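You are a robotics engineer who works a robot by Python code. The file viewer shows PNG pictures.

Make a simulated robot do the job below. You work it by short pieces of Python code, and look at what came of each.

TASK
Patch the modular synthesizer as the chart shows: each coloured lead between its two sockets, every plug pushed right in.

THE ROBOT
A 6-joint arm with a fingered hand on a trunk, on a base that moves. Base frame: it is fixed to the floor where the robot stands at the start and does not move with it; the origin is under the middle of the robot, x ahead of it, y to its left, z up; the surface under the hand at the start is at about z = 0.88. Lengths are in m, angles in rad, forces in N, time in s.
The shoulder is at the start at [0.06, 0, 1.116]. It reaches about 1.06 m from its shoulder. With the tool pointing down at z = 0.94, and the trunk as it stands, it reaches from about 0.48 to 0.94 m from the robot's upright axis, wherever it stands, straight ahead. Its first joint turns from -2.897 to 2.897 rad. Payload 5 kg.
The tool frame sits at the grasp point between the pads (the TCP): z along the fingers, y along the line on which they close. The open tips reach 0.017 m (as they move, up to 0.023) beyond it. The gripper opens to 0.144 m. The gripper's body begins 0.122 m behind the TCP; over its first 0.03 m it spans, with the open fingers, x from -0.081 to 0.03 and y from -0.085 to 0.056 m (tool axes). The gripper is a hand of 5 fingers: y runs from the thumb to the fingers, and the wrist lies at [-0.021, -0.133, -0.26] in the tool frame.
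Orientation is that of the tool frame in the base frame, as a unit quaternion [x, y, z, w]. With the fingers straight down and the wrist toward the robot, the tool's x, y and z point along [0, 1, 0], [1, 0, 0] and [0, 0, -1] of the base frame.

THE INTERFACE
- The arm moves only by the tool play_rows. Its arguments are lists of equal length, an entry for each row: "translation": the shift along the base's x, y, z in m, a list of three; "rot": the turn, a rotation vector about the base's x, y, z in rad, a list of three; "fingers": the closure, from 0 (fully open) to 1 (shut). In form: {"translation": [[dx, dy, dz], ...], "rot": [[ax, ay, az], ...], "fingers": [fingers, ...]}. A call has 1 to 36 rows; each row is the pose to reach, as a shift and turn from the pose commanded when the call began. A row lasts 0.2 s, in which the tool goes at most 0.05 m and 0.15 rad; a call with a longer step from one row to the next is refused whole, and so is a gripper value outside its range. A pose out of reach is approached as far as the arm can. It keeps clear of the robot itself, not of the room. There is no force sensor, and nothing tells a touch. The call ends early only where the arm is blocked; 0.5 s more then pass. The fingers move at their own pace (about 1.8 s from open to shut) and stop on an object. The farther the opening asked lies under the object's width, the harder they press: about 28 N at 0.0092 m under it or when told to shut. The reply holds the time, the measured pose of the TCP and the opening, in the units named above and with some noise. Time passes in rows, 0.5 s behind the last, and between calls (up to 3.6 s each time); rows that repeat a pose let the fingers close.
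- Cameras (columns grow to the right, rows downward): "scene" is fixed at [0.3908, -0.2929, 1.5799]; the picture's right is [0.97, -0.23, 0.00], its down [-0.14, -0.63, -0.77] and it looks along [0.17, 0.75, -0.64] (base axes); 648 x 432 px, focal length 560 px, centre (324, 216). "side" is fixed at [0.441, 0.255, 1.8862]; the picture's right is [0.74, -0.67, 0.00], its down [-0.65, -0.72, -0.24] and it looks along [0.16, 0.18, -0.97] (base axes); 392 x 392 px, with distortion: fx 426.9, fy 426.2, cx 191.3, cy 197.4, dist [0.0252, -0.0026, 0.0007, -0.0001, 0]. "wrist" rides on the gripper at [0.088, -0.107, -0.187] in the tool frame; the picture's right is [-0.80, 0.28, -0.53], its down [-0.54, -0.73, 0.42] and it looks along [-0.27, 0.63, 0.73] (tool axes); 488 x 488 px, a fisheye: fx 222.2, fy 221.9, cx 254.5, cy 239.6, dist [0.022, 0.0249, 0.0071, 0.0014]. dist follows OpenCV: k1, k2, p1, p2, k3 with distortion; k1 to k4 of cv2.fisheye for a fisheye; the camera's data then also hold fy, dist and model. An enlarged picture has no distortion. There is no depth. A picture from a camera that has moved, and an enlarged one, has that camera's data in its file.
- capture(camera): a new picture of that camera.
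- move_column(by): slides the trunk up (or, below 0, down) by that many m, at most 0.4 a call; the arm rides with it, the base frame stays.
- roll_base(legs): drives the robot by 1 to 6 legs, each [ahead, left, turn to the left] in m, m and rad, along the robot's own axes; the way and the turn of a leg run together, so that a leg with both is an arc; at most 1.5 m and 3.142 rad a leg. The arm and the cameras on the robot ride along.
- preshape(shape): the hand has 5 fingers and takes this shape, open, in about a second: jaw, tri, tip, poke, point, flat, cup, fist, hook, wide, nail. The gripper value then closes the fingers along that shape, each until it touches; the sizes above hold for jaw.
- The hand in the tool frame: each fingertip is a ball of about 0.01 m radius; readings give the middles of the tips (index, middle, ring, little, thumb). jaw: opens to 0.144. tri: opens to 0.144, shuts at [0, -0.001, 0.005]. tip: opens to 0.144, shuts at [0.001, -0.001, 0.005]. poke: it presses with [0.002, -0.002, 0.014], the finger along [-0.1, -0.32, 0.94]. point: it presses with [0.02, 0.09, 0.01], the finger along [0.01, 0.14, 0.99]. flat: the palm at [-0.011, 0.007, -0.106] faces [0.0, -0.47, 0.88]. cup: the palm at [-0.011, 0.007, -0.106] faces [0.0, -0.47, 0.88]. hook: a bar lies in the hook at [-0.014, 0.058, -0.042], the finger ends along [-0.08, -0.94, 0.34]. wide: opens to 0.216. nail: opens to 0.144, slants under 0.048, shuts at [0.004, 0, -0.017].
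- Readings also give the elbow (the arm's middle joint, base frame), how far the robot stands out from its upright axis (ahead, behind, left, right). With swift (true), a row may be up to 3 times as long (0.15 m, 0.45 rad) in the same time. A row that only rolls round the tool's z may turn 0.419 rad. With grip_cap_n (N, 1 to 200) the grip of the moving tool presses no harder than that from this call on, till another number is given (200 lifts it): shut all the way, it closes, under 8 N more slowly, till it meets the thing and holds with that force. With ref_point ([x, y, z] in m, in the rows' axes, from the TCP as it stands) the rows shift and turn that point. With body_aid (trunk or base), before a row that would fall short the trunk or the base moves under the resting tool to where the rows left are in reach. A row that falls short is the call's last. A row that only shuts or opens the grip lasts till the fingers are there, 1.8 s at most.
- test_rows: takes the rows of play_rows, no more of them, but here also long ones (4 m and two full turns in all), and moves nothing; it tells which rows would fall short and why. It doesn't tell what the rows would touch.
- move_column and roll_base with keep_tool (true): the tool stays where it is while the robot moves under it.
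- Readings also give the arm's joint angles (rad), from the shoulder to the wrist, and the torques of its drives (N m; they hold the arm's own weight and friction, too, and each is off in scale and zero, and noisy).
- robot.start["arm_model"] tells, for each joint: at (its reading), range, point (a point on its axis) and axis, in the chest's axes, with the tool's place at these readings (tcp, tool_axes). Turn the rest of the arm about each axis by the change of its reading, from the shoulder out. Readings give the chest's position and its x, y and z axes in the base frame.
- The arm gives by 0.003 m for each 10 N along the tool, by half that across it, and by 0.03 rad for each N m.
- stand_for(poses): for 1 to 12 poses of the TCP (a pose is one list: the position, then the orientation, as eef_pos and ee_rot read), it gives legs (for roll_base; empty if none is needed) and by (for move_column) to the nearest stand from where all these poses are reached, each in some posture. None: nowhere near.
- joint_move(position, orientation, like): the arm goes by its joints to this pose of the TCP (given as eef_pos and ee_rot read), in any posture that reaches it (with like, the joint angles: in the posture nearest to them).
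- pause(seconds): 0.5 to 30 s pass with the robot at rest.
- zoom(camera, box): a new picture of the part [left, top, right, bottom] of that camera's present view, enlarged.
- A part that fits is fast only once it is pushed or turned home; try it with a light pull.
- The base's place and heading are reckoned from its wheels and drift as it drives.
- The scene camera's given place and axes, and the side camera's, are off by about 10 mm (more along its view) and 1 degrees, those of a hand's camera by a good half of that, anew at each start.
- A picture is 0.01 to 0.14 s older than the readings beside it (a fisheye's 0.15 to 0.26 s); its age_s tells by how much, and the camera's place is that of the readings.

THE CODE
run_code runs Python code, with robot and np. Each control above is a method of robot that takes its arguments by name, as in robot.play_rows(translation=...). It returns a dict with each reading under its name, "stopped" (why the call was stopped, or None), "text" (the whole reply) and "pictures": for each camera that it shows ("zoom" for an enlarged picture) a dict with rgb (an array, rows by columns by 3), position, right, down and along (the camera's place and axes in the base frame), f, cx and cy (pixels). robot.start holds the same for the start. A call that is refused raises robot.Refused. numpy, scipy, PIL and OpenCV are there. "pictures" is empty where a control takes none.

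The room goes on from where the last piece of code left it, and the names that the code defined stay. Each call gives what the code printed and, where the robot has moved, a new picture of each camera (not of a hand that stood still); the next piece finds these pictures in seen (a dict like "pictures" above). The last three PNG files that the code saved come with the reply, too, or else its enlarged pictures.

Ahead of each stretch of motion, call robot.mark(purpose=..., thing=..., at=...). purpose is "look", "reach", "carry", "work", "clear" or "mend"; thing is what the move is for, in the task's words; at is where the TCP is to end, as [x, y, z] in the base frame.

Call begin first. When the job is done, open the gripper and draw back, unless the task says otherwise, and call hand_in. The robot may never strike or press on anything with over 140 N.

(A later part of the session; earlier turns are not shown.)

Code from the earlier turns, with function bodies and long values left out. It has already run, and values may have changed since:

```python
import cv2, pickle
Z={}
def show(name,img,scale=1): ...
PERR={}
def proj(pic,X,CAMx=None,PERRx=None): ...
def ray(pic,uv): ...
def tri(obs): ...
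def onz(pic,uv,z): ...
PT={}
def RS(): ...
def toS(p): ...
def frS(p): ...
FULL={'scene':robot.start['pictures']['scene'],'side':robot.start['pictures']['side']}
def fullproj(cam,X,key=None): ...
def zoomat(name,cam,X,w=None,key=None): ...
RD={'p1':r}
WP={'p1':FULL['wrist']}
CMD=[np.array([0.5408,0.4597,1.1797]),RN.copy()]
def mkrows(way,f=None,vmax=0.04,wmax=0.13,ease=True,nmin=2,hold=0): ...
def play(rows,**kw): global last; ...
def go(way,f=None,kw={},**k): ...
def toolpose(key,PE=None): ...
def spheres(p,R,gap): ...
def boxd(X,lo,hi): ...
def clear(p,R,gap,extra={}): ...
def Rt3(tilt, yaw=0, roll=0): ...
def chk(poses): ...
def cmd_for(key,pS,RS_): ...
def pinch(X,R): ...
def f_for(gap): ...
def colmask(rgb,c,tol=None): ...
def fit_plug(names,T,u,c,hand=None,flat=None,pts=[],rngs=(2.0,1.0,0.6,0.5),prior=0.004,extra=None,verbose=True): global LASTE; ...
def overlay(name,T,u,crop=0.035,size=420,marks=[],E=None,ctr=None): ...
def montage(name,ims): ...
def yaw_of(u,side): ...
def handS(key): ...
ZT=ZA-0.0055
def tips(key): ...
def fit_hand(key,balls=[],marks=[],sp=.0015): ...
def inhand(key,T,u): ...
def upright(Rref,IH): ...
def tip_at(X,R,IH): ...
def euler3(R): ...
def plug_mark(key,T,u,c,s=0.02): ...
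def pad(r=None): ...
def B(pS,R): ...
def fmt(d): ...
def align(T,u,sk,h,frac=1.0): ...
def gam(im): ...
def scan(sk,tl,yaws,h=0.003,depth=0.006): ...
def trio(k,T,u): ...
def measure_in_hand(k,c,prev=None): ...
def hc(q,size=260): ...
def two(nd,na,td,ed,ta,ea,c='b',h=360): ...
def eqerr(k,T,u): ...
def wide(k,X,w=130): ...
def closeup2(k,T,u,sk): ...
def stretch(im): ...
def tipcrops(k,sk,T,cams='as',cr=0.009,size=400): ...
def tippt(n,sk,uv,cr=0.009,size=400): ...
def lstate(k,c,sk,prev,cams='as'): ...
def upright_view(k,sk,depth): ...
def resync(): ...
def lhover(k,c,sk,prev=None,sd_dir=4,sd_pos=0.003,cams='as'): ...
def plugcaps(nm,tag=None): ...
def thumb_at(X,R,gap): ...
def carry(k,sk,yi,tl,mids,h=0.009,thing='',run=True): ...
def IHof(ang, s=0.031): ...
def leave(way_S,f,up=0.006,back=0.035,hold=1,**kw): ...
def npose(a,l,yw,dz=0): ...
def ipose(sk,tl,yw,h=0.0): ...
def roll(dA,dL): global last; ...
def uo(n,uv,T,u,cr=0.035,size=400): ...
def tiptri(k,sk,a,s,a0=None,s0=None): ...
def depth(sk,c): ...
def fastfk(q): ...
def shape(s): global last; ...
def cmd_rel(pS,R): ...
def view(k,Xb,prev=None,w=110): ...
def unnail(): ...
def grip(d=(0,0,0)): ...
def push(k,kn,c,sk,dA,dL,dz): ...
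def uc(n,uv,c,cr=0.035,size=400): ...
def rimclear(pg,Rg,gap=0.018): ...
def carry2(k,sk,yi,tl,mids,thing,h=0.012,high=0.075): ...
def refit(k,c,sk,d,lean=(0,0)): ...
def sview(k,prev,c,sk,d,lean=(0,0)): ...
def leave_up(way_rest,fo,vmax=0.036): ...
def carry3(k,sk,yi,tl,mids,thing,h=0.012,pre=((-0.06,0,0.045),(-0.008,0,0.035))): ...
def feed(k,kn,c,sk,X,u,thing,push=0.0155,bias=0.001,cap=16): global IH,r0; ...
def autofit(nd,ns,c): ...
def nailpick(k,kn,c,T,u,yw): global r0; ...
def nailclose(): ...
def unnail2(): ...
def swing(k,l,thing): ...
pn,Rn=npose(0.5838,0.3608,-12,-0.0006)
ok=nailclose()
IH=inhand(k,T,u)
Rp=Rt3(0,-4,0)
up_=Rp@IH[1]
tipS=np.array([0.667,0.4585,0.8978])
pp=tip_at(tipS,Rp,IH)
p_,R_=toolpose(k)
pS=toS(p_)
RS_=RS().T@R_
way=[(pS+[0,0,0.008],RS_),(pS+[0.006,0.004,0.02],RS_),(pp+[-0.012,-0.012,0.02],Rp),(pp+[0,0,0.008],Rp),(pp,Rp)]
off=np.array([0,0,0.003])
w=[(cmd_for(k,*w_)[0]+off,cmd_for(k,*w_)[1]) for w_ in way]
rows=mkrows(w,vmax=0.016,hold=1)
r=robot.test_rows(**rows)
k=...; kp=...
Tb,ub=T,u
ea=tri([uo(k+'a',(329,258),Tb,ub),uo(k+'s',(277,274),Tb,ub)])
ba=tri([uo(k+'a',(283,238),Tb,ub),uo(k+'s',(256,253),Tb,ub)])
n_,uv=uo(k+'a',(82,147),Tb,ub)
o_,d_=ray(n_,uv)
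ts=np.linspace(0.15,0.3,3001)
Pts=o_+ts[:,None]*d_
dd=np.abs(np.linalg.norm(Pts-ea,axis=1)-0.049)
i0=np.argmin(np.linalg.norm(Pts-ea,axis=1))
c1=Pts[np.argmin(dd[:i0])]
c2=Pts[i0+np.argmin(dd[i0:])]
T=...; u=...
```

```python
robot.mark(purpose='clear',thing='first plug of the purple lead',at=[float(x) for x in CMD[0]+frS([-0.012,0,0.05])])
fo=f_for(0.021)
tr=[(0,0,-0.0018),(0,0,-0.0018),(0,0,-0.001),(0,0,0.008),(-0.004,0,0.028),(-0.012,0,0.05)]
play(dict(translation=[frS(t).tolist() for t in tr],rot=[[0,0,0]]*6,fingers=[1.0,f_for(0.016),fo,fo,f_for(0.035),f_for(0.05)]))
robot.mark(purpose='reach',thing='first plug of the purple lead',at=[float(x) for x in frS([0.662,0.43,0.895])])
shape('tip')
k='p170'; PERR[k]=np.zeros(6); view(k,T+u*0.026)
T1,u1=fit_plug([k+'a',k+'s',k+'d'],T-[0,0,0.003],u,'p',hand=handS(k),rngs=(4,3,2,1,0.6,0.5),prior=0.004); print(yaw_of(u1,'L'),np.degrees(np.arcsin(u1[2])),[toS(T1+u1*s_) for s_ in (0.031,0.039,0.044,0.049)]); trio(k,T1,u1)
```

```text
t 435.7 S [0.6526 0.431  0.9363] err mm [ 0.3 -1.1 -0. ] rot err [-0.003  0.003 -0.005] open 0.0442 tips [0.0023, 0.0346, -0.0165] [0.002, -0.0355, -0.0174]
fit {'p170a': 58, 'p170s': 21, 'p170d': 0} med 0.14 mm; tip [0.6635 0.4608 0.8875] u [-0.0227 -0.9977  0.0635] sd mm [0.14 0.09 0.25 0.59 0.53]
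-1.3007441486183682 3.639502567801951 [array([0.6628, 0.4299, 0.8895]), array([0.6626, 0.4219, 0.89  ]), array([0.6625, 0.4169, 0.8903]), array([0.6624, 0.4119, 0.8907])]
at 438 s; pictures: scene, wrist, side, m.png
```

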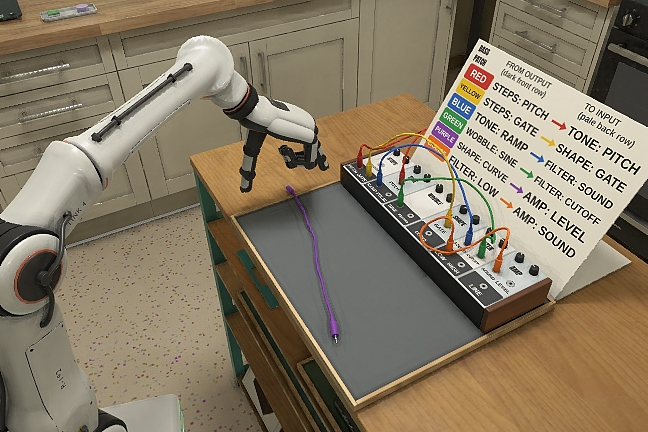

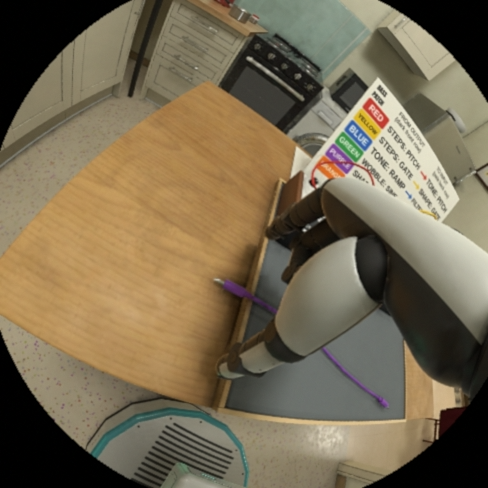

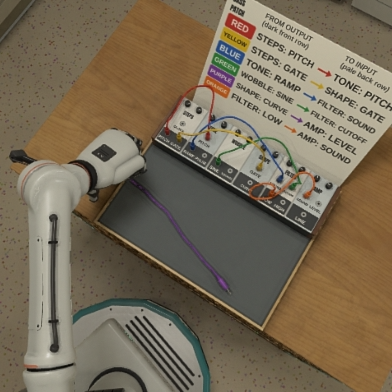

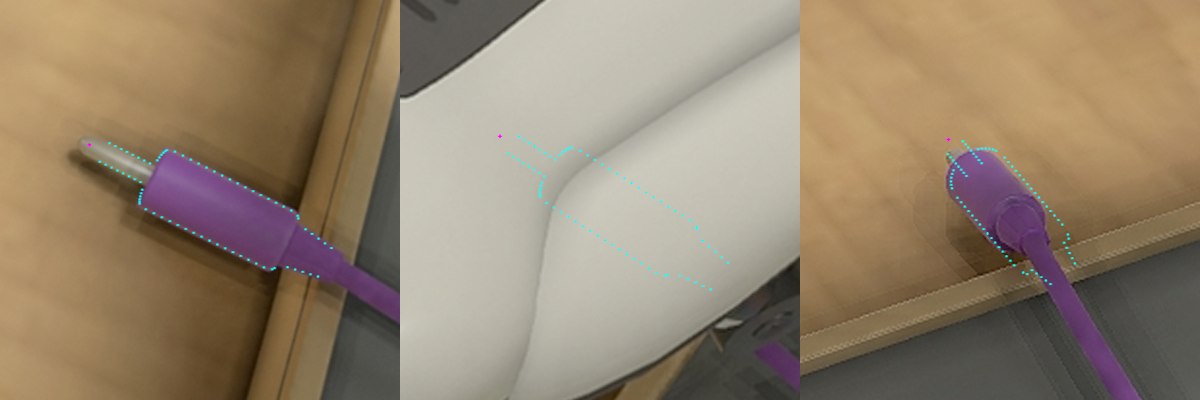

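```python
def rest_fit(nm,T0_,u0_,c):
    ex=lambda T_,u_: np.array([(T_[2]-0.8815)/0.0004,((T_+u_*((0.4148-toS(T_)[1])/toS(u_)[1]))[2]-0.8972)/0.0006])
    return fit_plug([nm],T0_,u0_,c,rngs=(2,1,0.6,0.5),prior=0.004,extra=ex)
ta=onz(*uo(k+'s',(151,159),T1,u1),0.8815); ea=onz(*uo(k+'s',(235,243),T1,u1),0.898); print(toS(ta),toS(ea),np.linalg.norm(ta-ea))
T,u=rest_fit(k+'s',ta,ea-ta,'p'); print(yaw_of(u,'L'),np.degrees(np.arcsin(u[2])),[toS(T+u*s_) for s_ in (0.031,0.039,0.044,0.049)])
mk_=plug_mark(k,T,u,'p'); fit_hand(k,[],[mk_]); trio(k,T,u)
```

```text
[0.6646 0.4628 0.8815] [0.6582 0.4143 0.898 ] 0.05161867177425665
fit {'p170s': 36} med 0.1 mm; tip [0.6653 0.4632 0.8816] u [-0.1276 -0.947   0.2947] sd mm [0.1  0.55 0.43 0.14 0.12]
-7.6757845850071496 17.139742374671968 [array([0.6613, 0.4338, 0.8907]), array([0.6603, 0.4262, 0.8931]), array([0.6597, 0.4215, 0.8946]), array([0.659 , 0.4168, 0.896 ])]
p170 hand perr [-0.8  2.1 -0.9  1.8  1.2  0.7] res [-0.3 -0. ]
at 440 s; pictures: m.png
```

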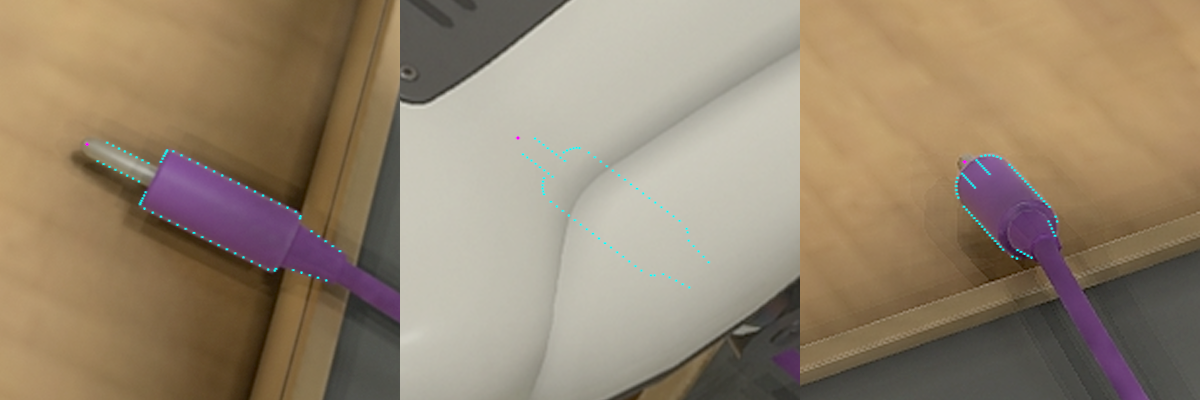

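```python
for kk in list(RD.keys()):
    r_=RD[kk]
    if r_['shape']=='tip' and 0.415<toS(r_['eef_pos'])[1]<0.45 and r_['eef_pos'][2]<0.905:
        p_,R_=toolpose(kk); print(kk,pad(r_),euler3(RS().T@R_),[np.round(toS(x),4) for x in tips(kk)])
Ts,us=toS(T),toS(u)
for tl in (20,23,26,30):
    Rg=Rt3(tl,-7.7,0); pg=pinch(Ts+us*0.033,Rg); Xs,rs,Ns=spheres(pg,Rg,0.018)
    d1=boxd(Xs,(0.524,0.4088,0.87),(0.89,0.4148,0.894))-rs; d2=Xs[:,2]-rs-np.where(Xs[:,1]<0.41,ZT,0.879)
    print(tl,round(d1.min()*1000,1),Ns[d1.argmin()],[(Ns[i],round(d2[i]*1000,1)) for i in np.argsort(d2)[:60:9]],fmt({a:b for a,b in clear(pg,Rg,0.018).items() if b[0]<40}))
```

```text
p105 0.0385 [25.4 -2.1  0.1] [array([0.6372, 0.4271, 0.8975]), array([0.5987, 0.4278, 0.897 ])]
p106 0.0278 [25.3 -2.1  0.1] [array([0.6319, 0.4275, 0.8967]), array([0.6041, 0.4271, 0.8978])]
p128 0.0398 [26.   0.4 -0.2] [array([0.6824, 0.4282, 0.8946]), array([0.6426, 0.4267, 0.8944])]
p150 0.0184 [-59.9  -0.4  -3.4] [array([0.6003, 0.4365, 0.899 ]), array([0.5818, 0.4367, 0.9007])]
p152 0.0386 [27.3 -2.6 -0.1] [array([0.6112, 0.426 , 0.894 ]), array([0.5725, 0.4258, 0.8955])]
20 2.7 i1 [('t10', np.float64(2.8)), ('i1', np.float64(12.1)), ('t1', np.float64(21.8)), ('r30', np.float64(30.3)), ('r2', np.float64(30.9)), ('m1', np.float64(32.1)), ('m1', np.float64(34.9))] tray:5.4(i20)
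23 2.2 i1 [('t10', np.float64(2.7)), ('i1', np.float64(11.9)), ('i2', np.float64(21.3)), ('r30', np.float64(27.3)), ('m2', np.float64(28.9)), ('t2', np.float64(29.9)), ('r20', np.float64(31.8))] tray:5.2(i20)
26 1.7 i1 [('t10', np.float64(2.7)), ('i1', np.float64(11.8)), ('t1', np.float64(18.1)), ('l3', np.float64(23.9)), ('r2', np.float64(26.5)), ('m2', np.float64(27.7)), ('l1', np.float64(29.0))] tray:4.9(i20)
30 1.0 i1 [('t10', np.float64(2.6)), ('i1', np.float64(11.5)), ('l2', np.float64(15.9)), ('r2', np.float64(19.9)), ('t20', np.float64(22.2)), ('m2', np.float64(24.6)), ('m2', np.float64(25.5))] tray:4.4(i20)
at 440 s; pictures: none, as the robot has not moved
```

```python
Rg=Rt3(25,-7.7,3); X=Ts+us*0.0335+[0,0,0.0011]; pg=pinch(X,Rg); fo=f_for(0.018)
way=[(pg+[-0.003,0,0.028],Rt3(16,-6,2)),(pg+[0,0,0.012],Rg),(pg,Rg)]; chk(way)
for p_,R_ in way: print(fmt({a:b for a,b in clear(p_,R_,0.06).items() if b[0]<50}))
rows=mkrows([cmd_for(k,*w_) for w_ in way],f=fo,vmax=0.008,wmax=0.06,hold=1); print(len(rows['rot'])); r=robot.test_rows(**rows); print(r['text'].split('\n')[0])
if r['text'].startswith('every row'):
    play(rows); kp=k; k='p171'; view(k,T+u*0.026,prev=kp); mk_=plug_mark(k,T,u,'p'); fit_hand(k,[(k+'s',4,-40,30)],[mk_]); print([toS(x) for x in tips(k)],pad()); v,n_,y_=eqerr(k,T,u); trio(k,T,u)
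```

```text
[0.658 0.428 0.925] [-0.76 -0.1   1.69 -0.46  1.06  0.46] err 0.0 sv 0.104
[0.661 0.428 0.909] [-0.68 -0.14  1.81 -0.24  0.89  0.47] err 0.0001 sv 0.087
[0.661 0.428 0.897] [-0.68 -0.14  1.84 -0.23  0.85  0.48] err 0.0 sv 0.084
synth:39.4(i2) tray:32.7(i20)
synth:31.7(i2) tray:15.5(i20)
synth:30.5(i2) tray:3.5(i20)
12
every row is in reach
t 444.6 S [0.6617 0.4249 0.8983] err mm [-0.4 -0.7  1. ] rot err [-0.001 -0.     0.002] open 0.0175 tips [0.0011, 0.0171, 0.0049] [0.0, -0.0202, 0.004]
p171 hand perr [ 1.3  1.7 -2.   1.2 -0.5  0.6] res [-1.  -0.3 -0.4  0. ]
[array([0.6802, 0.4283, 0.8911]), array([0.6431, 0.4317, 0.8931])] 0.0373
s 0.0350 outward 0.2 mm, toward index -0.8 mm, skew -3.2
at 445 s; pictures: scene, wrist, side, m.png
```

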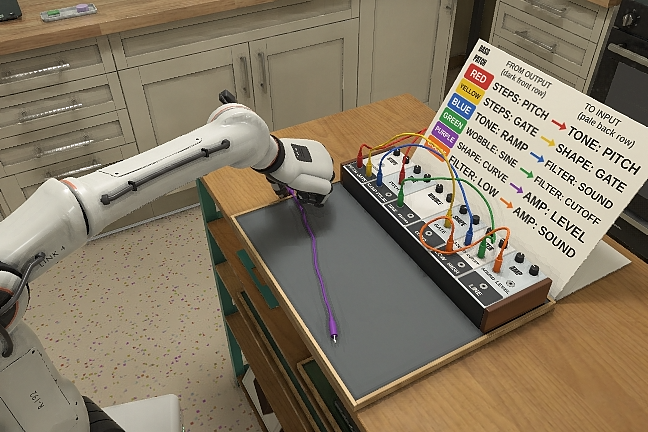

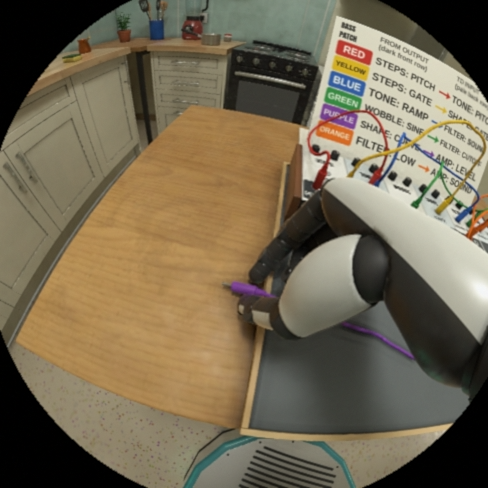

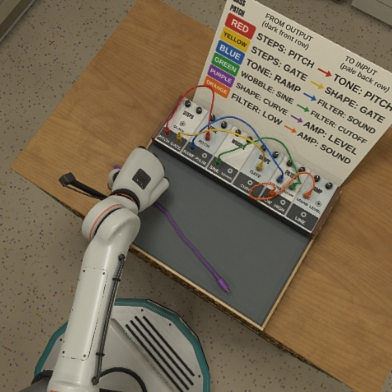

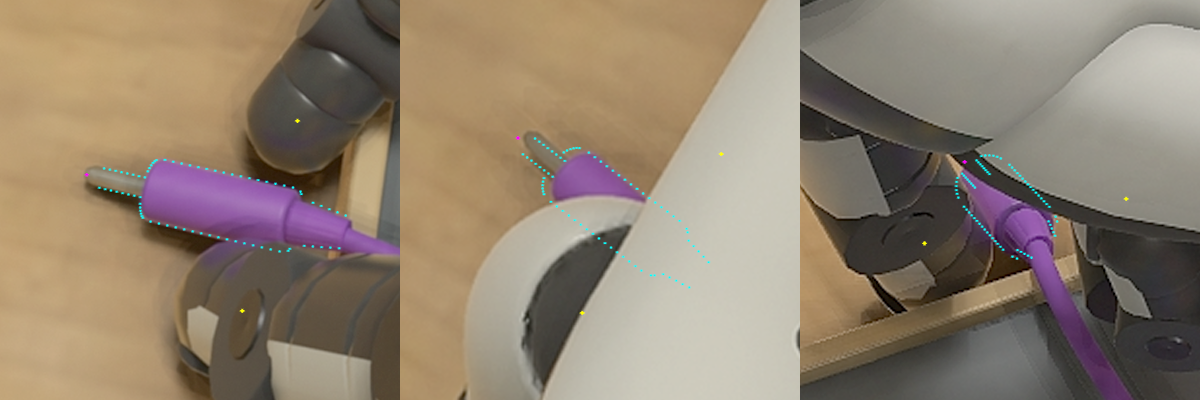

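```python
T2,u2=fit_plug([k+'d',k+'s'],T+frS([0.001,0,0]),u,'p',hand=handS(k),rngs=(2,1,0.6,0.5),prior=0.002,extra=lambda T_,u_: np.array([(T_[2]-0.8815)/0.0005]))
mk_=plug_mark(k,T2,u2,'p'); fit_hand(k,[],[mk_])
T2,u2=fit_plug([k+'d',k+'s',k+'a'],T2,u2,'p',hand=handS(k),rngs=(1,0.6,0.5),prior=0.002,extra=lambda T_,u_: np.array([(T_[2]-0.8815)/0.0005]))
print(yaw_of(u2,'L'),np.degrees(np.arcsin(u2[2])),[toS(x) for x in tips(k)]); v,n_,y_=eqerr(k,T2,u2); trio(k,T2,u2)
```

```text
fit {'p171d': 20, 'p171s': 12} med 0.1 mm; tip [0.6658 0.4603 0.8814] u [-0.1694 -0.9114  0.3751] sd mm [0.13 0.17 0.42 0.39 0.26]
p171 hand perr [ 0.9 -0.1  0.4 -0.  -0.9 -0.1] res [ 0.1 -0.1]
fit {'p171d': 20, 'p171s': 12, 'p171a': 45} med 0.07 mm; tip [0.6661 0.46   0.881 ] u [-0.1905 -0.8966  0.3998] sd mm [0.06 0.06 0.15 0.15 0.14]
-11.995779593495707 23.56459681984043 [array([0.6794, 0.4263, 0.8935]), array([0.6423, 0.4298, 0.8955])]
s 0.0350 outward -0.6 mm, toward index -1.4 mm, skew -7.3
at 445 s; pictures: m.png
```

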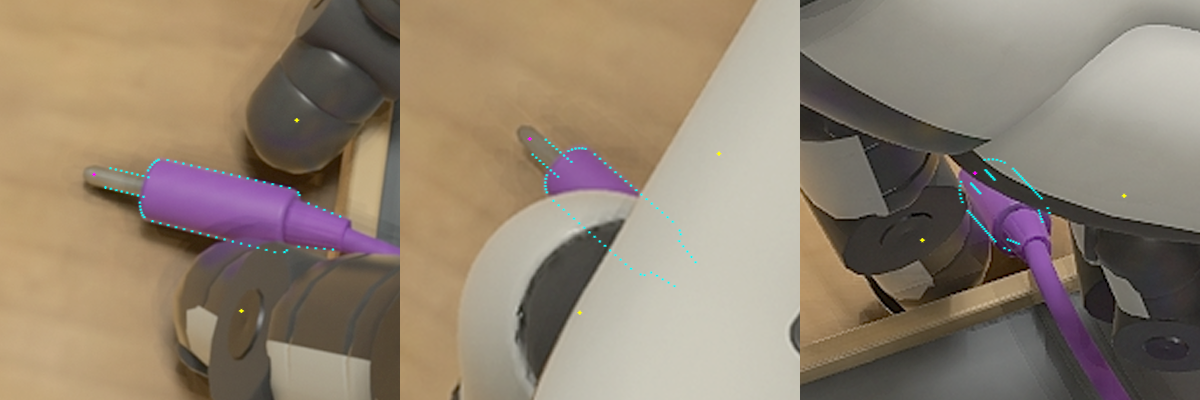

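```python
T,u=T2,u2; Ts,us=toS(T),toS(u)
Rg=Rt3(23,-11.5,3); X=Ts+us*0.0325+[-0.0003,0,0.0001]; pg=pinch(X,Rg); print(X)
go([cmd_for(k,pg,Rg)],nmin=2,ease=False); grip()
kp=k; k='p172'; view(k,T+u*0.026,prev=kp)
T2,u2=fit_plug([k+'a',k+'d',k+'s'],T,u,'p',hand=handS(k),rngs=(3,2,1,0.6,0.5),prior=0.002); eqerr(k,T2,u2); trio(k,T2,u2); IH=inhand(k,T2,u2); print(IH,np.degrees(np.arctan2(-IH[1][2],-IH[1][0])))
```

```text
[0.6596 0.4308 0.8941]
t 445.9 S [0.6598 0.4279 0.8997] err mm [ 0.1 -0.5  2.8] rot err [ 0.001  0.    -0.001] open 0.0175 tips [-0.0002, 0.0199, 0.0059] [0.0, -0.0202, 0.004]
t 447.4 S [0.659  0.4267 0.8972] err mm [-0.7 -1.6  0.3] rot err [ 0.     0.002 -0.002] open 0.0065 tips [0.002, 0.0122, 0.006] [-0.0004, -0.0152, 0.0034]
pad 0.0274
fit {'p172a': 33, 'p172d': 8, 'p172s': 4} med 0.11 mm; tip [0.6672 0.4566 0.8802] u [-0.2844 -0.7483  0.5994] sd mm [0.14 0.09 0.34 0.15 0.1 ]
s 0.0302 outward -6.7 mm, toward index -1.3 mm, skew -16.4
(array([0.0214, 0.0019, 0.0285]), array([-0.4937, -0.1597, -0.8548])) 59.990038999922014
at 447 s; pictures: scene, wrist, side, m.png
```

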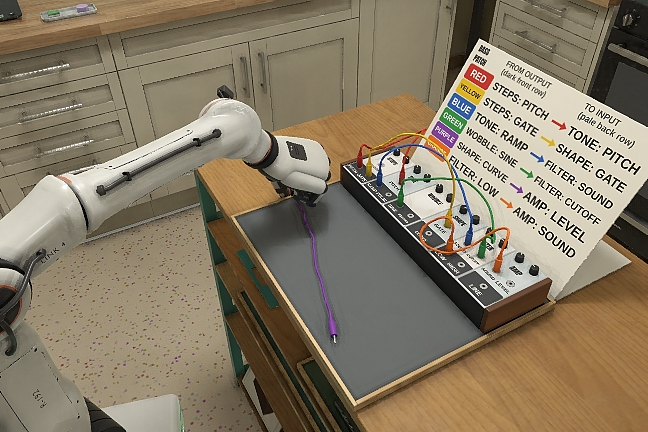

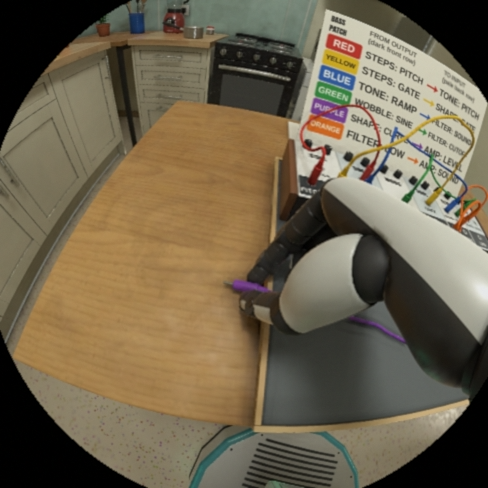

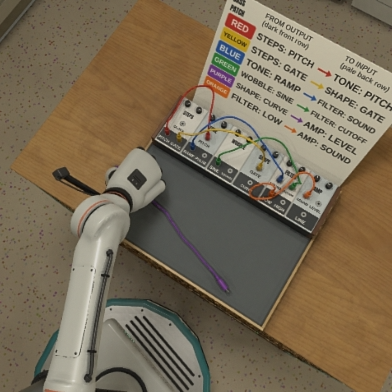

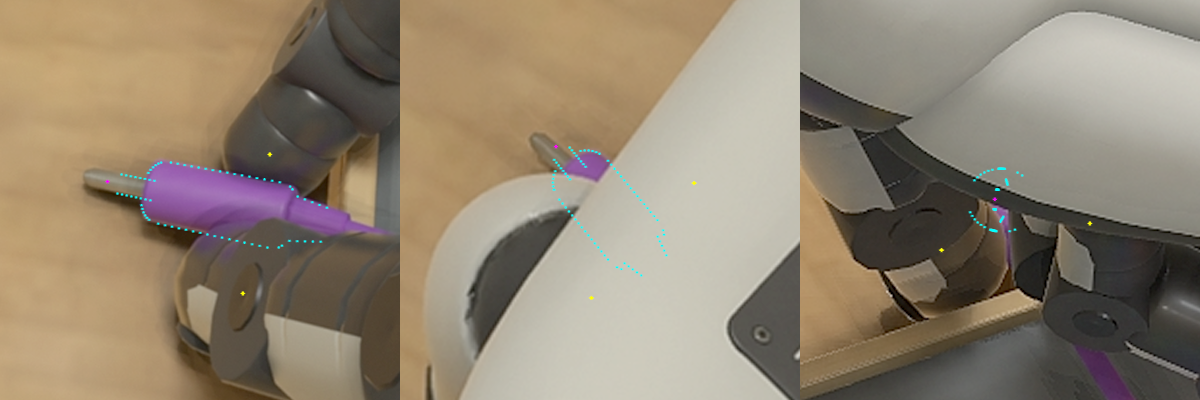

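```python
Tb,ub=T2,u2
pa=uo(k+'a',(91,178),Tb,ub); pd=uo(k+'d',(138,141),Tb,ub)
T2,u2=fit_plug([k+'a',k+'d'],T,u,'p',hand=handS(k),rngs=(2,1,0.6,0.5),prior=0.002,pts=[(pa[0],pa[1],0.0),(pd[0],pd[1],0.0)],extra=lambda a,b:(b-u)/0.01); eqerr(k,T2,u2); trio(k,T2,u2); IH=inhand(k,T2,u2); print(IH,np.degrees(np.arctan2(-IH[1][2],-IH[1][0])))
T,u=T2,u2
scan('CURVE',-44,[20,35,45,55,65,75,90])
```

```text
fit {'p172a': 33, 'p172d': 8} med 0.1 mm; tip [0.6665 0.4595 0.8824] u [-0.2039 -0.8959  0.3946] sd mm [0.23 0.07 0.53 0.19 0.17]
s 0.0324 outward -2.3 mm, toward index 0.6 mm, skew -9.6
(array([0.0247, 0.0004, 0.0276]), array([-0.6897, -0.0397, -0.723 ])) 46.34713206031768
20 s:7.0(t10) d:-6.0(t1) a:19.0(t10) | synth:15.2(i10) SGATE:9.1(i1) maxA 0.837 [-0.5   0.07  1.47 -0.94  1.06 -0.46] 0.0 0.095
35 s:5.0(t10) d:-4.0(t1) a:19.0(t10) | synth:15.2(i10) SINE:23.8(i3) SGATE:13.4(i1) maxA 0.829 [-0.41 -0.03  1.58 -0.57  0.84 -0.82] 0.0 0.084
45 s:5.0(t10) d:-3.0(t1) a:19.0(t10) | synth:15.2(i10) SINE:21.8(i2) SGATE:15.4(i10) maxA 0.824 [-0.33 -0.06  1.61 -0.24  0.77 -1.19] 0.0 0.078
55 s:6.0(t10) d:0.0(t1) a:19.0(t10) | synth:15.2(i10) SINE:22.9(i2) SGATE:17.4(i10) maxA 0.821 [-0.24 -0.07  1.62  0.07  0.81 -1.61] 0.0 0.081
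65 s:6.0(t1) d:-4.0(body) a:19.0(t10) | synth:15.2(i10) LOW:23.8(t10) SGATE:19.7(i10) maxA 0.816 [-0.16 -0.05  1.6   0.29  0.94 -1.99] 0.0 0.091
75 s:7.0(t1) d:-9.0(palm) a:19.0(t10) | synth:15.2(i10) LOW:22.2(t1) SGATE:22.0(i10) maxA 0.812 [-0.09 -0.    1.55  0.41  1.12 -2.31] 0.0 0.098
90 s:4.0(body) d:-16.0(body) a:19.0(t10) | synth:15.2(i10) LOW:17.1(t1) SGATE:24.5(t10) maxA 0.804 [-0.    0.1   1.43  0.44  1.43 -2.68] 0.0 0.098
at 447 s; pictures: m.png
```

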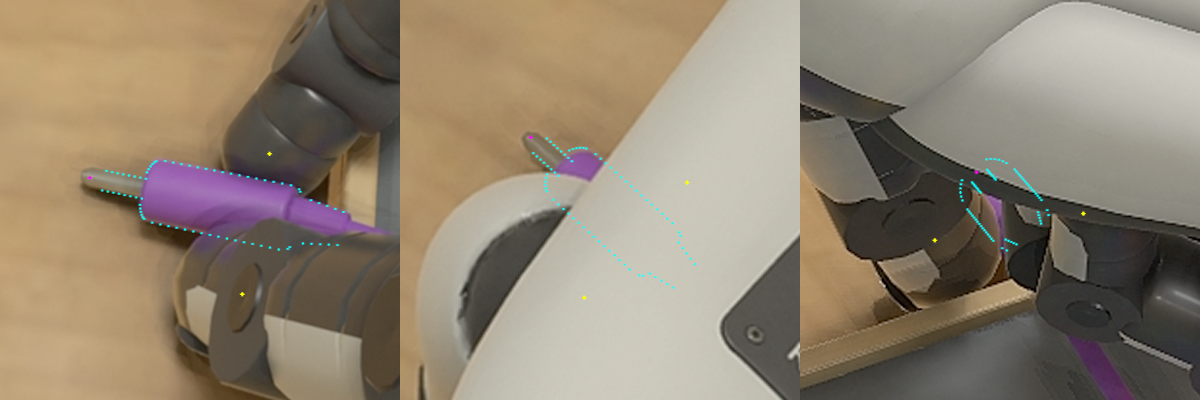

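```python
zoomat('c_s','scene',PT['CURVE']+[0,0,0.04],w=200); zoomat('c_d','side',PT['CURVE']+[0,0,0.04],w=130)
G=np.array(np.meshgrid(np.arange(0.72,0.87,0.0015),np.arange(-0.02,0.17,0.0015),np.arange(0.945,1.06,0.0015),indexing='ij')).reshape(3,-1).T; GB=frS(G)
okm=np.ones(len(G),bool)
for nm in ('c_s','c_d'):
    m=colmask(Z[nm]['rgb'],'o'); uv=proj(nm,GB[okm]); ii=np.clip(uv.astype(int),0,[m.shape[1]-1,m.shape[0]-1]); okm[np.nonzero(okm)[0][~m[ii[:,1],ii[:,0]]]]=False
m=cv2.dilate(colmask(WP['p162']['rgb'],'o').astype(np.uint8),np.ones((3,3)))>0; uv=fullproj('wrist',GB[okm],'p162'); ii=np.clip(uv.astype(int),0,487); okm[np.nonzero(okm)[0][~m[ii[:,1],ii[:,0]]]]=False
OC=G[okm]; print(len(OC))
sel=[OC[0]]
for q in OC:
    if np.min(np.linalg.norm(np.array(sel)-q,axis=1))>0.014: sel.append(q)
print(np.round(sel,3))
for y_ in (30,40,50,60):
    Ri=upright(Rt3(-44,y_,0),IH)
    for h_ in (0.03,0.003,-0.012):
        pe=tip_at(toS(PT['CURVE'])+[0,0,h_],Ri,IH); Xs,rs,Ns=spheres(pe,Ri,0.006); D=np.linalg.norm(Xs[:,None]-OC[None],axis=2)-rs[:,None]; i,j=np.unravel_index(D.argmin(),D.shape); print(y_,h_,round(D.min()*1000),Ns[i],OC[j])
show('m',gam(Z['c_s']['rgb']))
```

```text
0
Traceback (most recent call last):
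  File "code318", line 8, in <module>
    sel=[OC[0]]
         ~~^^^
IndexError: index 0 is out of bounds for axis 0 with size 0
at 447 s; pictures: 1577_zoom.png, 1578_zoom.png
```

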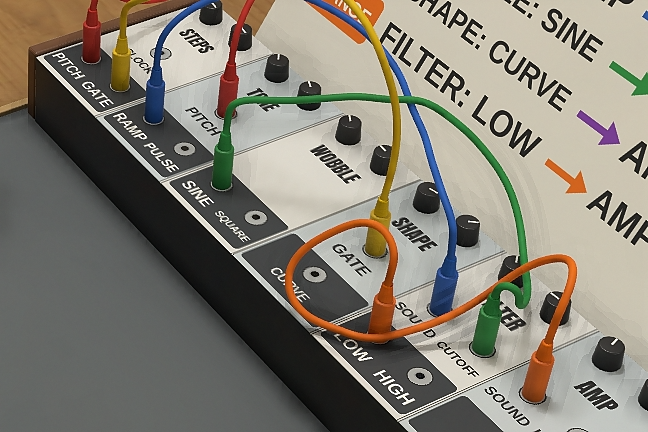

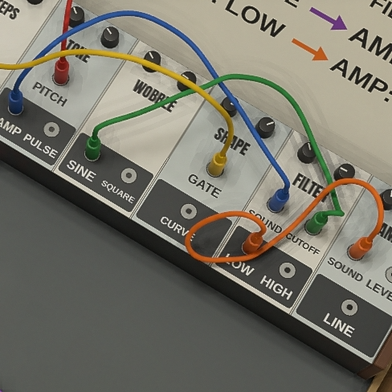

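```python
def omask(rgb,dil=1):
    h=cv2.cvtColor(np.ascontiguousarray(rgb),cv2.COLOR_RGB2HSV); m=((h[...,0]>=4)&(h[...,0]<=16)&(h[...,1]>150)&(h[...,2]>60)).astype(np.uint8)
    return cv2.dilate(m,np.ones((2*dil+1,2*dil+1)))>0
okm=np.ones(len(G),bool)
for nm in ('c_s','c_d'):
    m=omask(Z[nm]['rgb']); uv=proj(nm,GB[okm]); ii=np.clip(uv.astype(int),0,[m.shape[1]-1,m.shape[0]-1]); okm[np.nonzero(okm)[0][~m[ii[:,1],ii[:,0]]]]=False; print(okm.sum())
m=omask(WP['p162']['rgb']); uv=fullproj('wrist',GB[okm],'p162'); ii=np.clip(uv.astype(int),0,487); okm[np.nonzero(okm)[0][~m[ii[:,1],ii[:,0]]]]=False
OC=G[okm]; print(len(OC))
sel=[OC[0]]
for q in OC:
    if np.min(np.linalg.norm(np.array(sel)-q,axis=1))>0.014: sel.append(q)
print(np.round(sel,3))
for y_ in (30,40,50,60):
    Ri=upright(Rt3(-44,y_,0),IH)
    for h_ in (0.03,0.003,-0.012):
        pe=tip_at(toS(PT['CURVE'])+[0,0,h_],Ri,IH); Xs,rs,Ns=spheres(pe,Ri,0.006); D=np.linalg.norm(Xs[:,None]-OC[None],axis=2)-rs[:,None]; i,j=np.unravel_index(D.argmin(),D.shape); print(y_,h_,round(D.min()*1000),Ns[i],OC[j])
```

```text
82350
12399
0
Traceback (most recent call last):
  File "code319", line 9, in <module>
    sel=[OC[0]]
         ~~^^^
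IndexError: index 0 is out of bounds for axis 0 with size 0
at 447 s; pictures: none, as the robot has not moved
```

```python
uv=fullproj('wrist',np.array([PT['LOW']+[0,0,0.015]]),'p162'); print(uv); im=WP['p162']['rgb']; x,y=uv[0].astype(int); print(im[y,x],cv2.cvtColor(im[y:y+1,x:x+1].copy(),cv2.COLOR_RGB2HSV))
show('m',cv2.resize(im[280:420,170:310],None,fx=4,fy=4))
```

```text
[[461.2878 222.3936]]
[221 217 182] [[[ 27  45 221]]]
at 447 s; pictures: m.png
```

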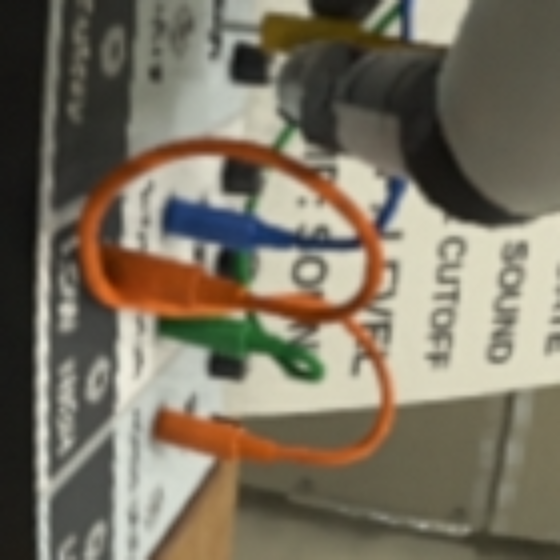

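```python
def wproj(key,X):
    keep=FULL['wrist']; FULL['wrist']=WP[key]
    try: return fullproj('wrist',X,key)
    finally: FULL['wrist']=keep
okm=np.ones(len(G),bool)
for nm in ('c_s','c_d'):
    m=omask(Z[nm]['rgb']); m[0]=m[-1]=False; m[:,0]=m[:,-1]=False; uv=proj(nm,GB[okm]); ii=np.clip(uv.astype(int),0,[m.shape[1]-1,m.shape[0]-1]); okm[np.nonzero(okm)[0][~m[ii[:,1],ii[:,0]]]]=False
m=omask(WP['p162']['rgb'],0); uv=wproj('p162',GB[okm]); ii=np.clip(uv.astype(int),0,487); okm[np.nonzero(okm)[0][~m[ii[:,1],ii[:,0]]]]=False
OC=G[okm]; print(len(OC))
sel=[OC[0]]
for q in OC:
    if np.min(np.linalg.norm(np.array(sel)-q,axis=1))>0.014: sel.append(q)
print(np.round(sel,3))
for y_ in (30,40,50,60):
    Ri=upright(Rt3(-44,y_,0),IH)
    for h_ in (0.03,0.003,-0.012):
        pe=tip_at(toS(PT['CURVE'])+[0,0,h_],Ri,IH); Xs,rs,Ns=spheres(pe,Ri,0.006); D=np.linalg.norm(Xs[:,None]-OC[None],axis=2)-rs[:,None]; i,j=np.unravel_index(D.argmin(),D.shape); print(y_,h_,round(D.min()*1000),Ns[i],OC[j])
```

```text
4671
[[0.744 0.118 1.002]
 [0.745 0.123 0.988]
 [0.747 0.108 1.017]
 [0.753 0.123 0.958]
 [0.754 0.136 0.964]
 [0.76  0.111 0.955]
 [0.763 0.141 0.975]
 [0.769 0.099 0.951]
 [0.769 0.114 0.945]
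 [0.774 0.087 1.015]
 [0.774 0.136 0.984]
 [0.777 0.093 0.963]
 [0.78  0.091 0.945]
 [0.781 0.097 1.006]
 [0.781 0.129 0.996]
 [0.783 0.096 0.976]
 [0.783 0.115 1.006]
 [0.784 0.102 0.954]
 [0.786 0.096 0.993]
 [0.792 0.085 0.952]
 [0.792 0.093 0.964]
 [0.795 0.097 0.945]
 [0.804 0.081 0.958]
 [0.804 0.12  0.945]
 [0.816 0.081 0.951]
 [0.82  0.025 0.967]
 [0.82  0.028 0.946]
 [0.82  0.076 0.964]
 [0.826 0.027 0.981]
 [0.828 0.028 0.996]
 [0.829 0.022 0.955]
 [0.831 0.073 0.973]
 [0.834 0.076 0.96 ]
 [0.837 0.031 1.006]
 [0.841 0.07  0.982]
 [0.846 0.043 1.008]
 [0.849 0.063 0.994]
 [0.856 0.051 1.   ]
 [0.856 0.067 0.981]
 [0.864 0.054 0.975]
 [0.865 0.057 0.96 ]
 [0.868 0.06  0.945]]
30 0.03 6 t10 [0.78   0.13   0.9945]
30 0.003 -7 t1 [0.774 0.139 0.981]
30 -0.012 -6 t1 [0.7665 0.1405 0.9735]
40 0.03 5 t10 [0.78   0.13   0.9945]
40 0.003 -8 t1 [0.774 0.139 0.981]
40 -0.012 -9 t1 [0.765  0.1405 0.9765]
50 0.03 3 t10 [0.7815 0.1285 0.996 ]
50 0.003 -10 t1 [0.7755 0.1375 0.984 ]
50 -0.012 -12 t1 [0.7665 0.1405 0.9765]
60 0.03 3 t10 [0.783  0.1285 0.996 ]
60 0.003 -10 t1 [0.7755 0.136  0.987 ]
60 -0.012 -11 t1 [0.768  0.1375 0.9795]
at 447 s; pictures: none, as the robot has not moved
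```

```python
p_,R_=toolpose(k); pS=toS(p_); RS_=RS().T@R_
mids=[(pS+[0,-0.002,0.02],RS_),(np.array([0.655,0.40,0.965]),Rt3(8,0,2)),(np.array([0.675,0.29,1.0]),Rt3(-22,26,0))]
ok=carry3(k,'CURVE',46,-44,mids,'first plug of the purple lead',h=0.011,pre=((-0.055,0.04,0.02),(-0.014,0.018,0.007)))
if ok:
    kp=k; k='p173'; T,u=lhover(k,'p','CURVE',None,cams='as')
```

```text
[0.66  0.425 0.918] [-0.72 -0.14  1.78 -0.38  0.96  0.6 ] err 0.0 sv 0.089
[0.655 0.4   0.965] [-0.74 -0.07  1.54 -0.53  1.27  0.2 ] err 0.0001 sv 0.096
[0.675 0.29  1.   ] [-0.65 -0.13  1.53 -0.64  1.25 -0.49] err 0.0 sv 0.104
[0.733 0.192 1.009] [-0.43 -0.19  1.67 -0.37  0.87 -1.09] err 0.0 sv 0.08
[0.774 0.17  0.996] [-0.36 -0.09  1.61 -0.28  0.82 -1.18] err 0.0 sv 0.08
[0.788 0.152 0.989] [-0.32 -0.06  1.59 -0.22  0.8  -1.24] err 0.0 sv 0.08





SGATE:18.9(i10)
every row is in reach
t 451.8 S [0.7866 0.1523 0.9898] err mm [-1.2 -1.6  1.7] rot err [ 0.001 -0.001  0.001] open 0.0058 tips [0.002, 0.0122, 0.006] [-0.0004, -0.0152, 0.0034]
pad 0.0274
CURVE 0.93; SQUARE 0.94; HIGH 0.95; p173 hand perr [ 0.9  0.6 -1.3  5.   1.7 -3.3] res []
fit {'p173a': 31, 'p173s': 13} med 0.08 mm; tip [0.786  0.1525 0.9498] u [ 0.1233 -0.0561  0.9908] sd mm [0.51 0.05 0.26 0.49 0.3 ]
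tip-socket mm [-2.31  2.08  8.46] predicted [0.19 1.09 8.74] lean deg [ 7.1 -3.2]
s 0.0330 outward -0.7 mm, toward index 1.2 mm, skew -6.7
at 452 s; pictures: scene, wrist, side, m.png, m2.png
```

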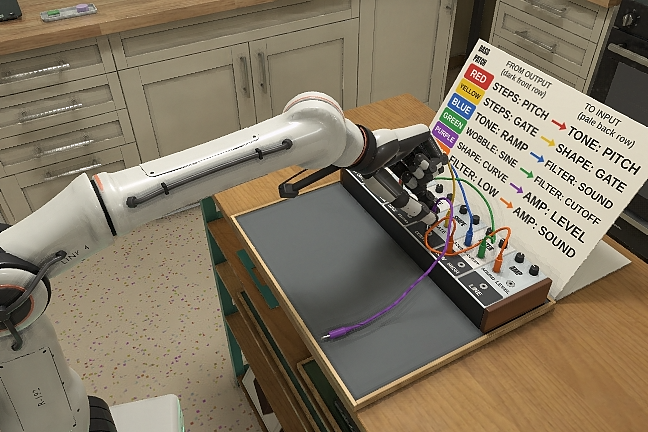

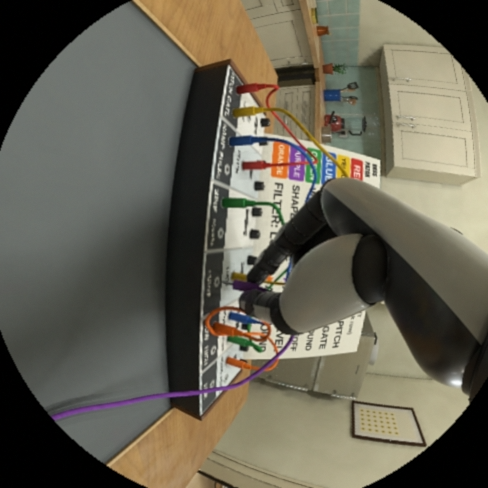

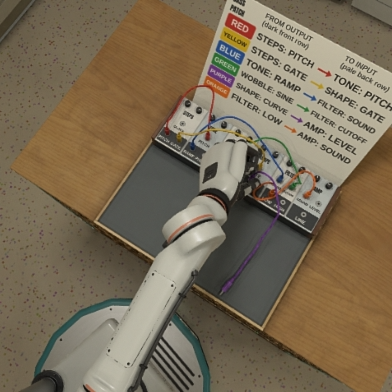

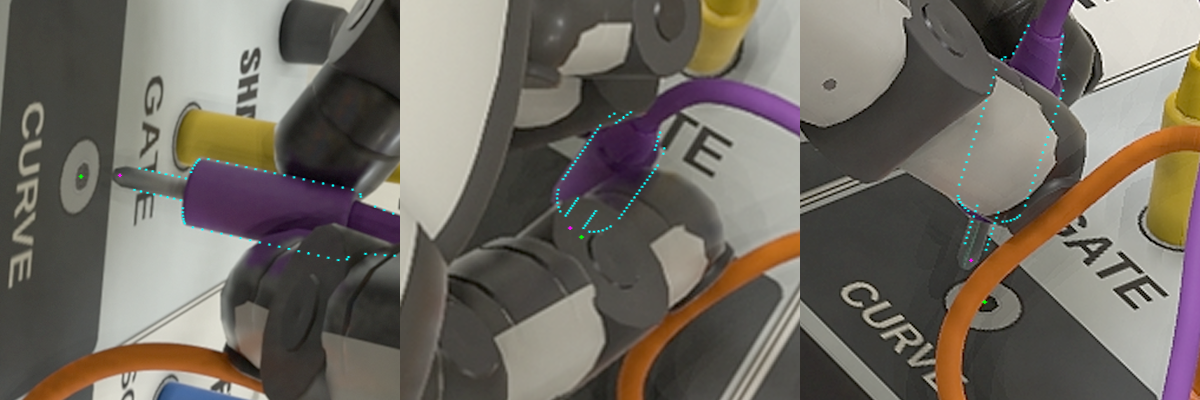

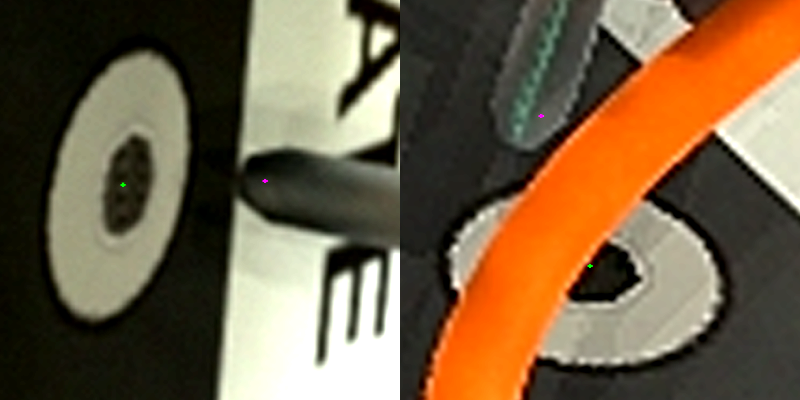

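```python
X=tiptri(k,'CURVE',(238,179),(122,141),(127,185),(186,268))
T1,u1=fit_plug([k+'a',k+'s',k+'d'],X+u*0.001,u,'p',hand=handS(k),rngs=(1.5,1,0.6,0.5),prior=0.002,extra=lambda a,b:(a-b*0.001-X)/0.0002); print(np.degrees(toS(u1)[:2])); eqerr(k,T1,u1)
montage('m',[gam(overlay(k+q,T1,u1,ctr=PT['CURVE']+[0,0,0.028],crop=0.034,size=400,marks=[(PT['CURVE'],(0,255,0))])) for q in 'ads'])
```

```text
tip [-2.98  2.12  7.3 ] reproj [ 0.2 -0.1] [-0.   0.1]
fit {'p173a': 26, 'p173s': 13, 'p173d': 20} med 0.08 mm; tip [0.785  0.1531 0.9501] u [ 0.1455 -0.0701  0.9869] sd mm [0.08 0.04 0.07 0.08 0.09]
[ 8.3392 -4.0181]
s 0.0329 outward -1.0 mm, toward index 1.1 mm, skew -6.3
at 452 s; pictures: m.png
```

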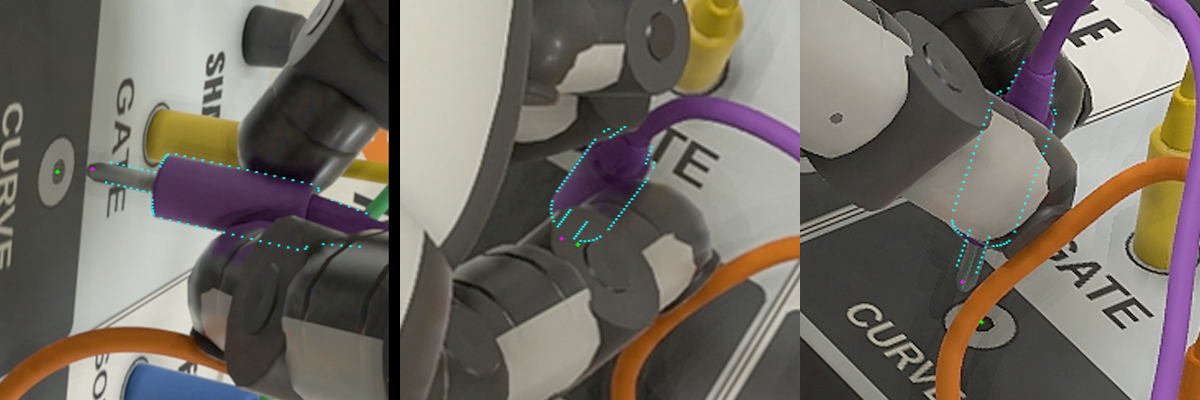

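```python
T,u=T1,u1; pc_,Rc_=align(T,u,'CURVE',0.0035); print(euler3(RS().T@Rc_))
print(fmt({a:b for a,b in clear(toS(pc_)-[0,0,0.017],RS().T@Rc_,0.006).items() if b[0]<40}))
go([(pc_,Rc_)],nmin=4,hold=1)
kp=k; k='p174'; T,u=lhover(k,'p','CURVE',kp,cams='ads')
```

```text
[-52.6  46.   -0.5]
synth:9.2(t10) SINE:12.9(i2) LOW:28.4(t10) SGATE:17.8(i10)
t 453.1 S [0.7841 0.1519 0.9818] err mm [-1.5 -1.9 -0.9] rot err [-0.001  0.    -0.005] open 0.0065 tips [0.002, 0.0122, 0.006] [-0.0004, -0.0152, 0.0034]
CURVE 0.84; SQUARE 0.88; HIGH 0.91; p174 hand perr [ 2.4  0.5 -0.8  4.5  1.1  2.2] res []
fit {'p174a': 27, 'p174d': 21, 'p174s': 15} med 0.1 mm; tip [0.789  0.1509 0.9448] u [0.0043 0.0197 0.9998] sd mm [0.08 0.04 0.06 0.07 0.1 ]
tip-socket mm [0.68 0.44 3.46] predicted [ 4.   -0.46  3.68] lean deg [0.2 1.1]
s 0.0325 outward -0.8 mm, toward index 1.1 mm, skew -5.6
at 453 s; pictures: scene, wrist, side, m.png, m2.png
```

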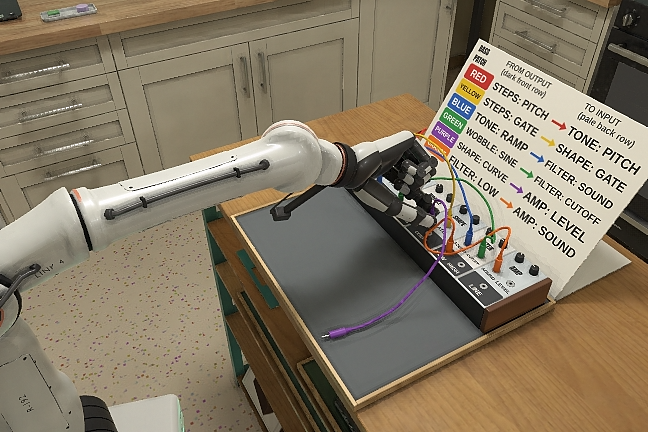

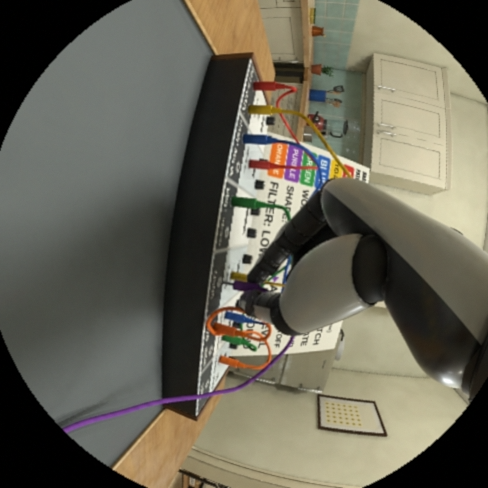

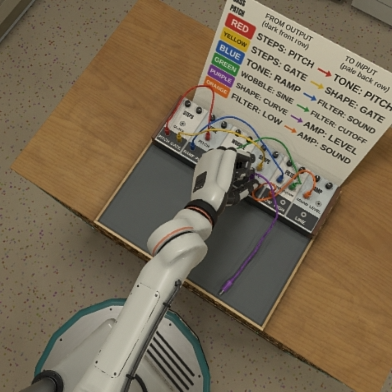

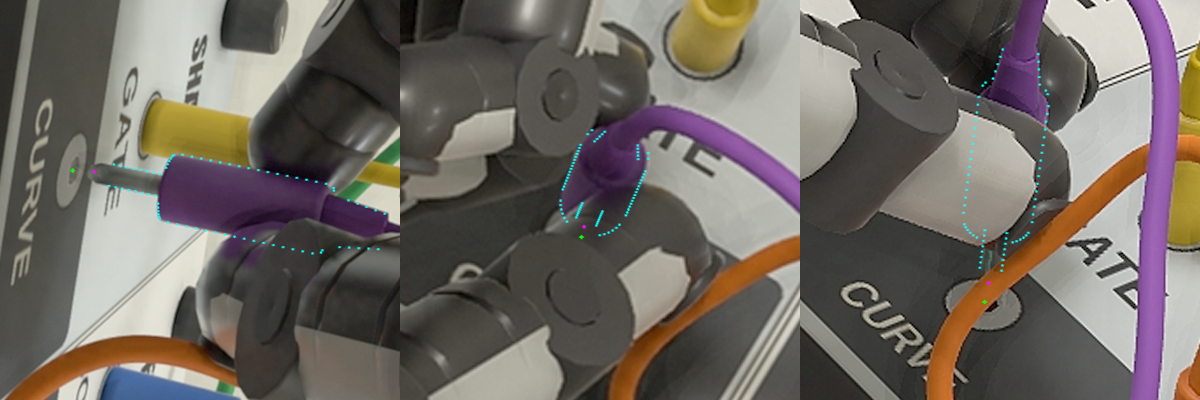

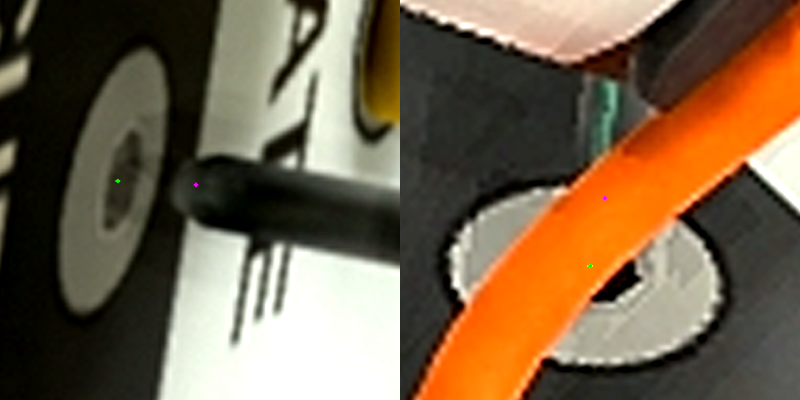

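```python
X=tiptri(k,'CURVE',(172,182),(205,221),(123,181),(186,268))
k,T,u=feed(k,'p175','p','CURVE',X,u,'first plug of the purple lead into SHAPE CURVE'); print(k,pad())
```

```text
tip [0.95 0.25 2.08] reproj [ 0.6 -0.3] [-0.   0.4]
t 454.6 S [0.7842 0.1531 0.9745] err mm [-0.4 -0.4  1.4] rot err [ 0.    -0.003 -0.006] open 0.0048 tips [0.002, 0.0122, 0.006] [-0.0003, -0.0135, 0.0041]
[2.5729 0.0072 3.2103]
SQUARE 0.84; HIGH 0.89; p175 hand perr [ 2.1  0.7 -0.3  4.1  0.7  0.3] res []
fit {'p175a': 27, 'p175d': 19, 'p175s': 14} med 0.09 mm; tip [0.7881 0.1507 0.9376] u [0.0103 0.0076 0.9999] sd mm [0.12 0.05 0.07 0.1  0.11]
tip-socket [-0.2  0.2 -3.7] lean [0.6 0.4]
s 0.0318 outward -0.6 mm, toward index 0.8 mm, skew -5.1
t 456.0 S [0.7829 0.1526 0.9633] err mm [-0.7 -0.1  5.7] rot err [ 0.001 -0.013 -0.003] open 0.0048 tips [0.0014, 0.0125, 0.0057] [-0.0022, -0.0133, 0.004]
[ 8.3276  1.7095 10.24  ]
SQUARE 0.83; HIGH 0.76; p175b hand perr [ 2.6  1.5 -0.   4.7  0.5  1.2] res []
fit {'p175ba': 23, 'p175bs': 14, 'p175bd': 16} med 0.13 mm; tip [0.7879 0.1503 0.9287] u [0.0133 0.0251 0.9996] sd mm [0.08 0.05 0.1  0.07 0.11]
tip-socket [ -0.4  -0.1 -12.6] lean [0.8 1.4]
s 0.0315 outward -1.2 mm, toward index 0.9 mm, skew -5.9
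p175b 0.0258
at 456 s; pictures: scene, wrist, side, m.png, m2.png
```

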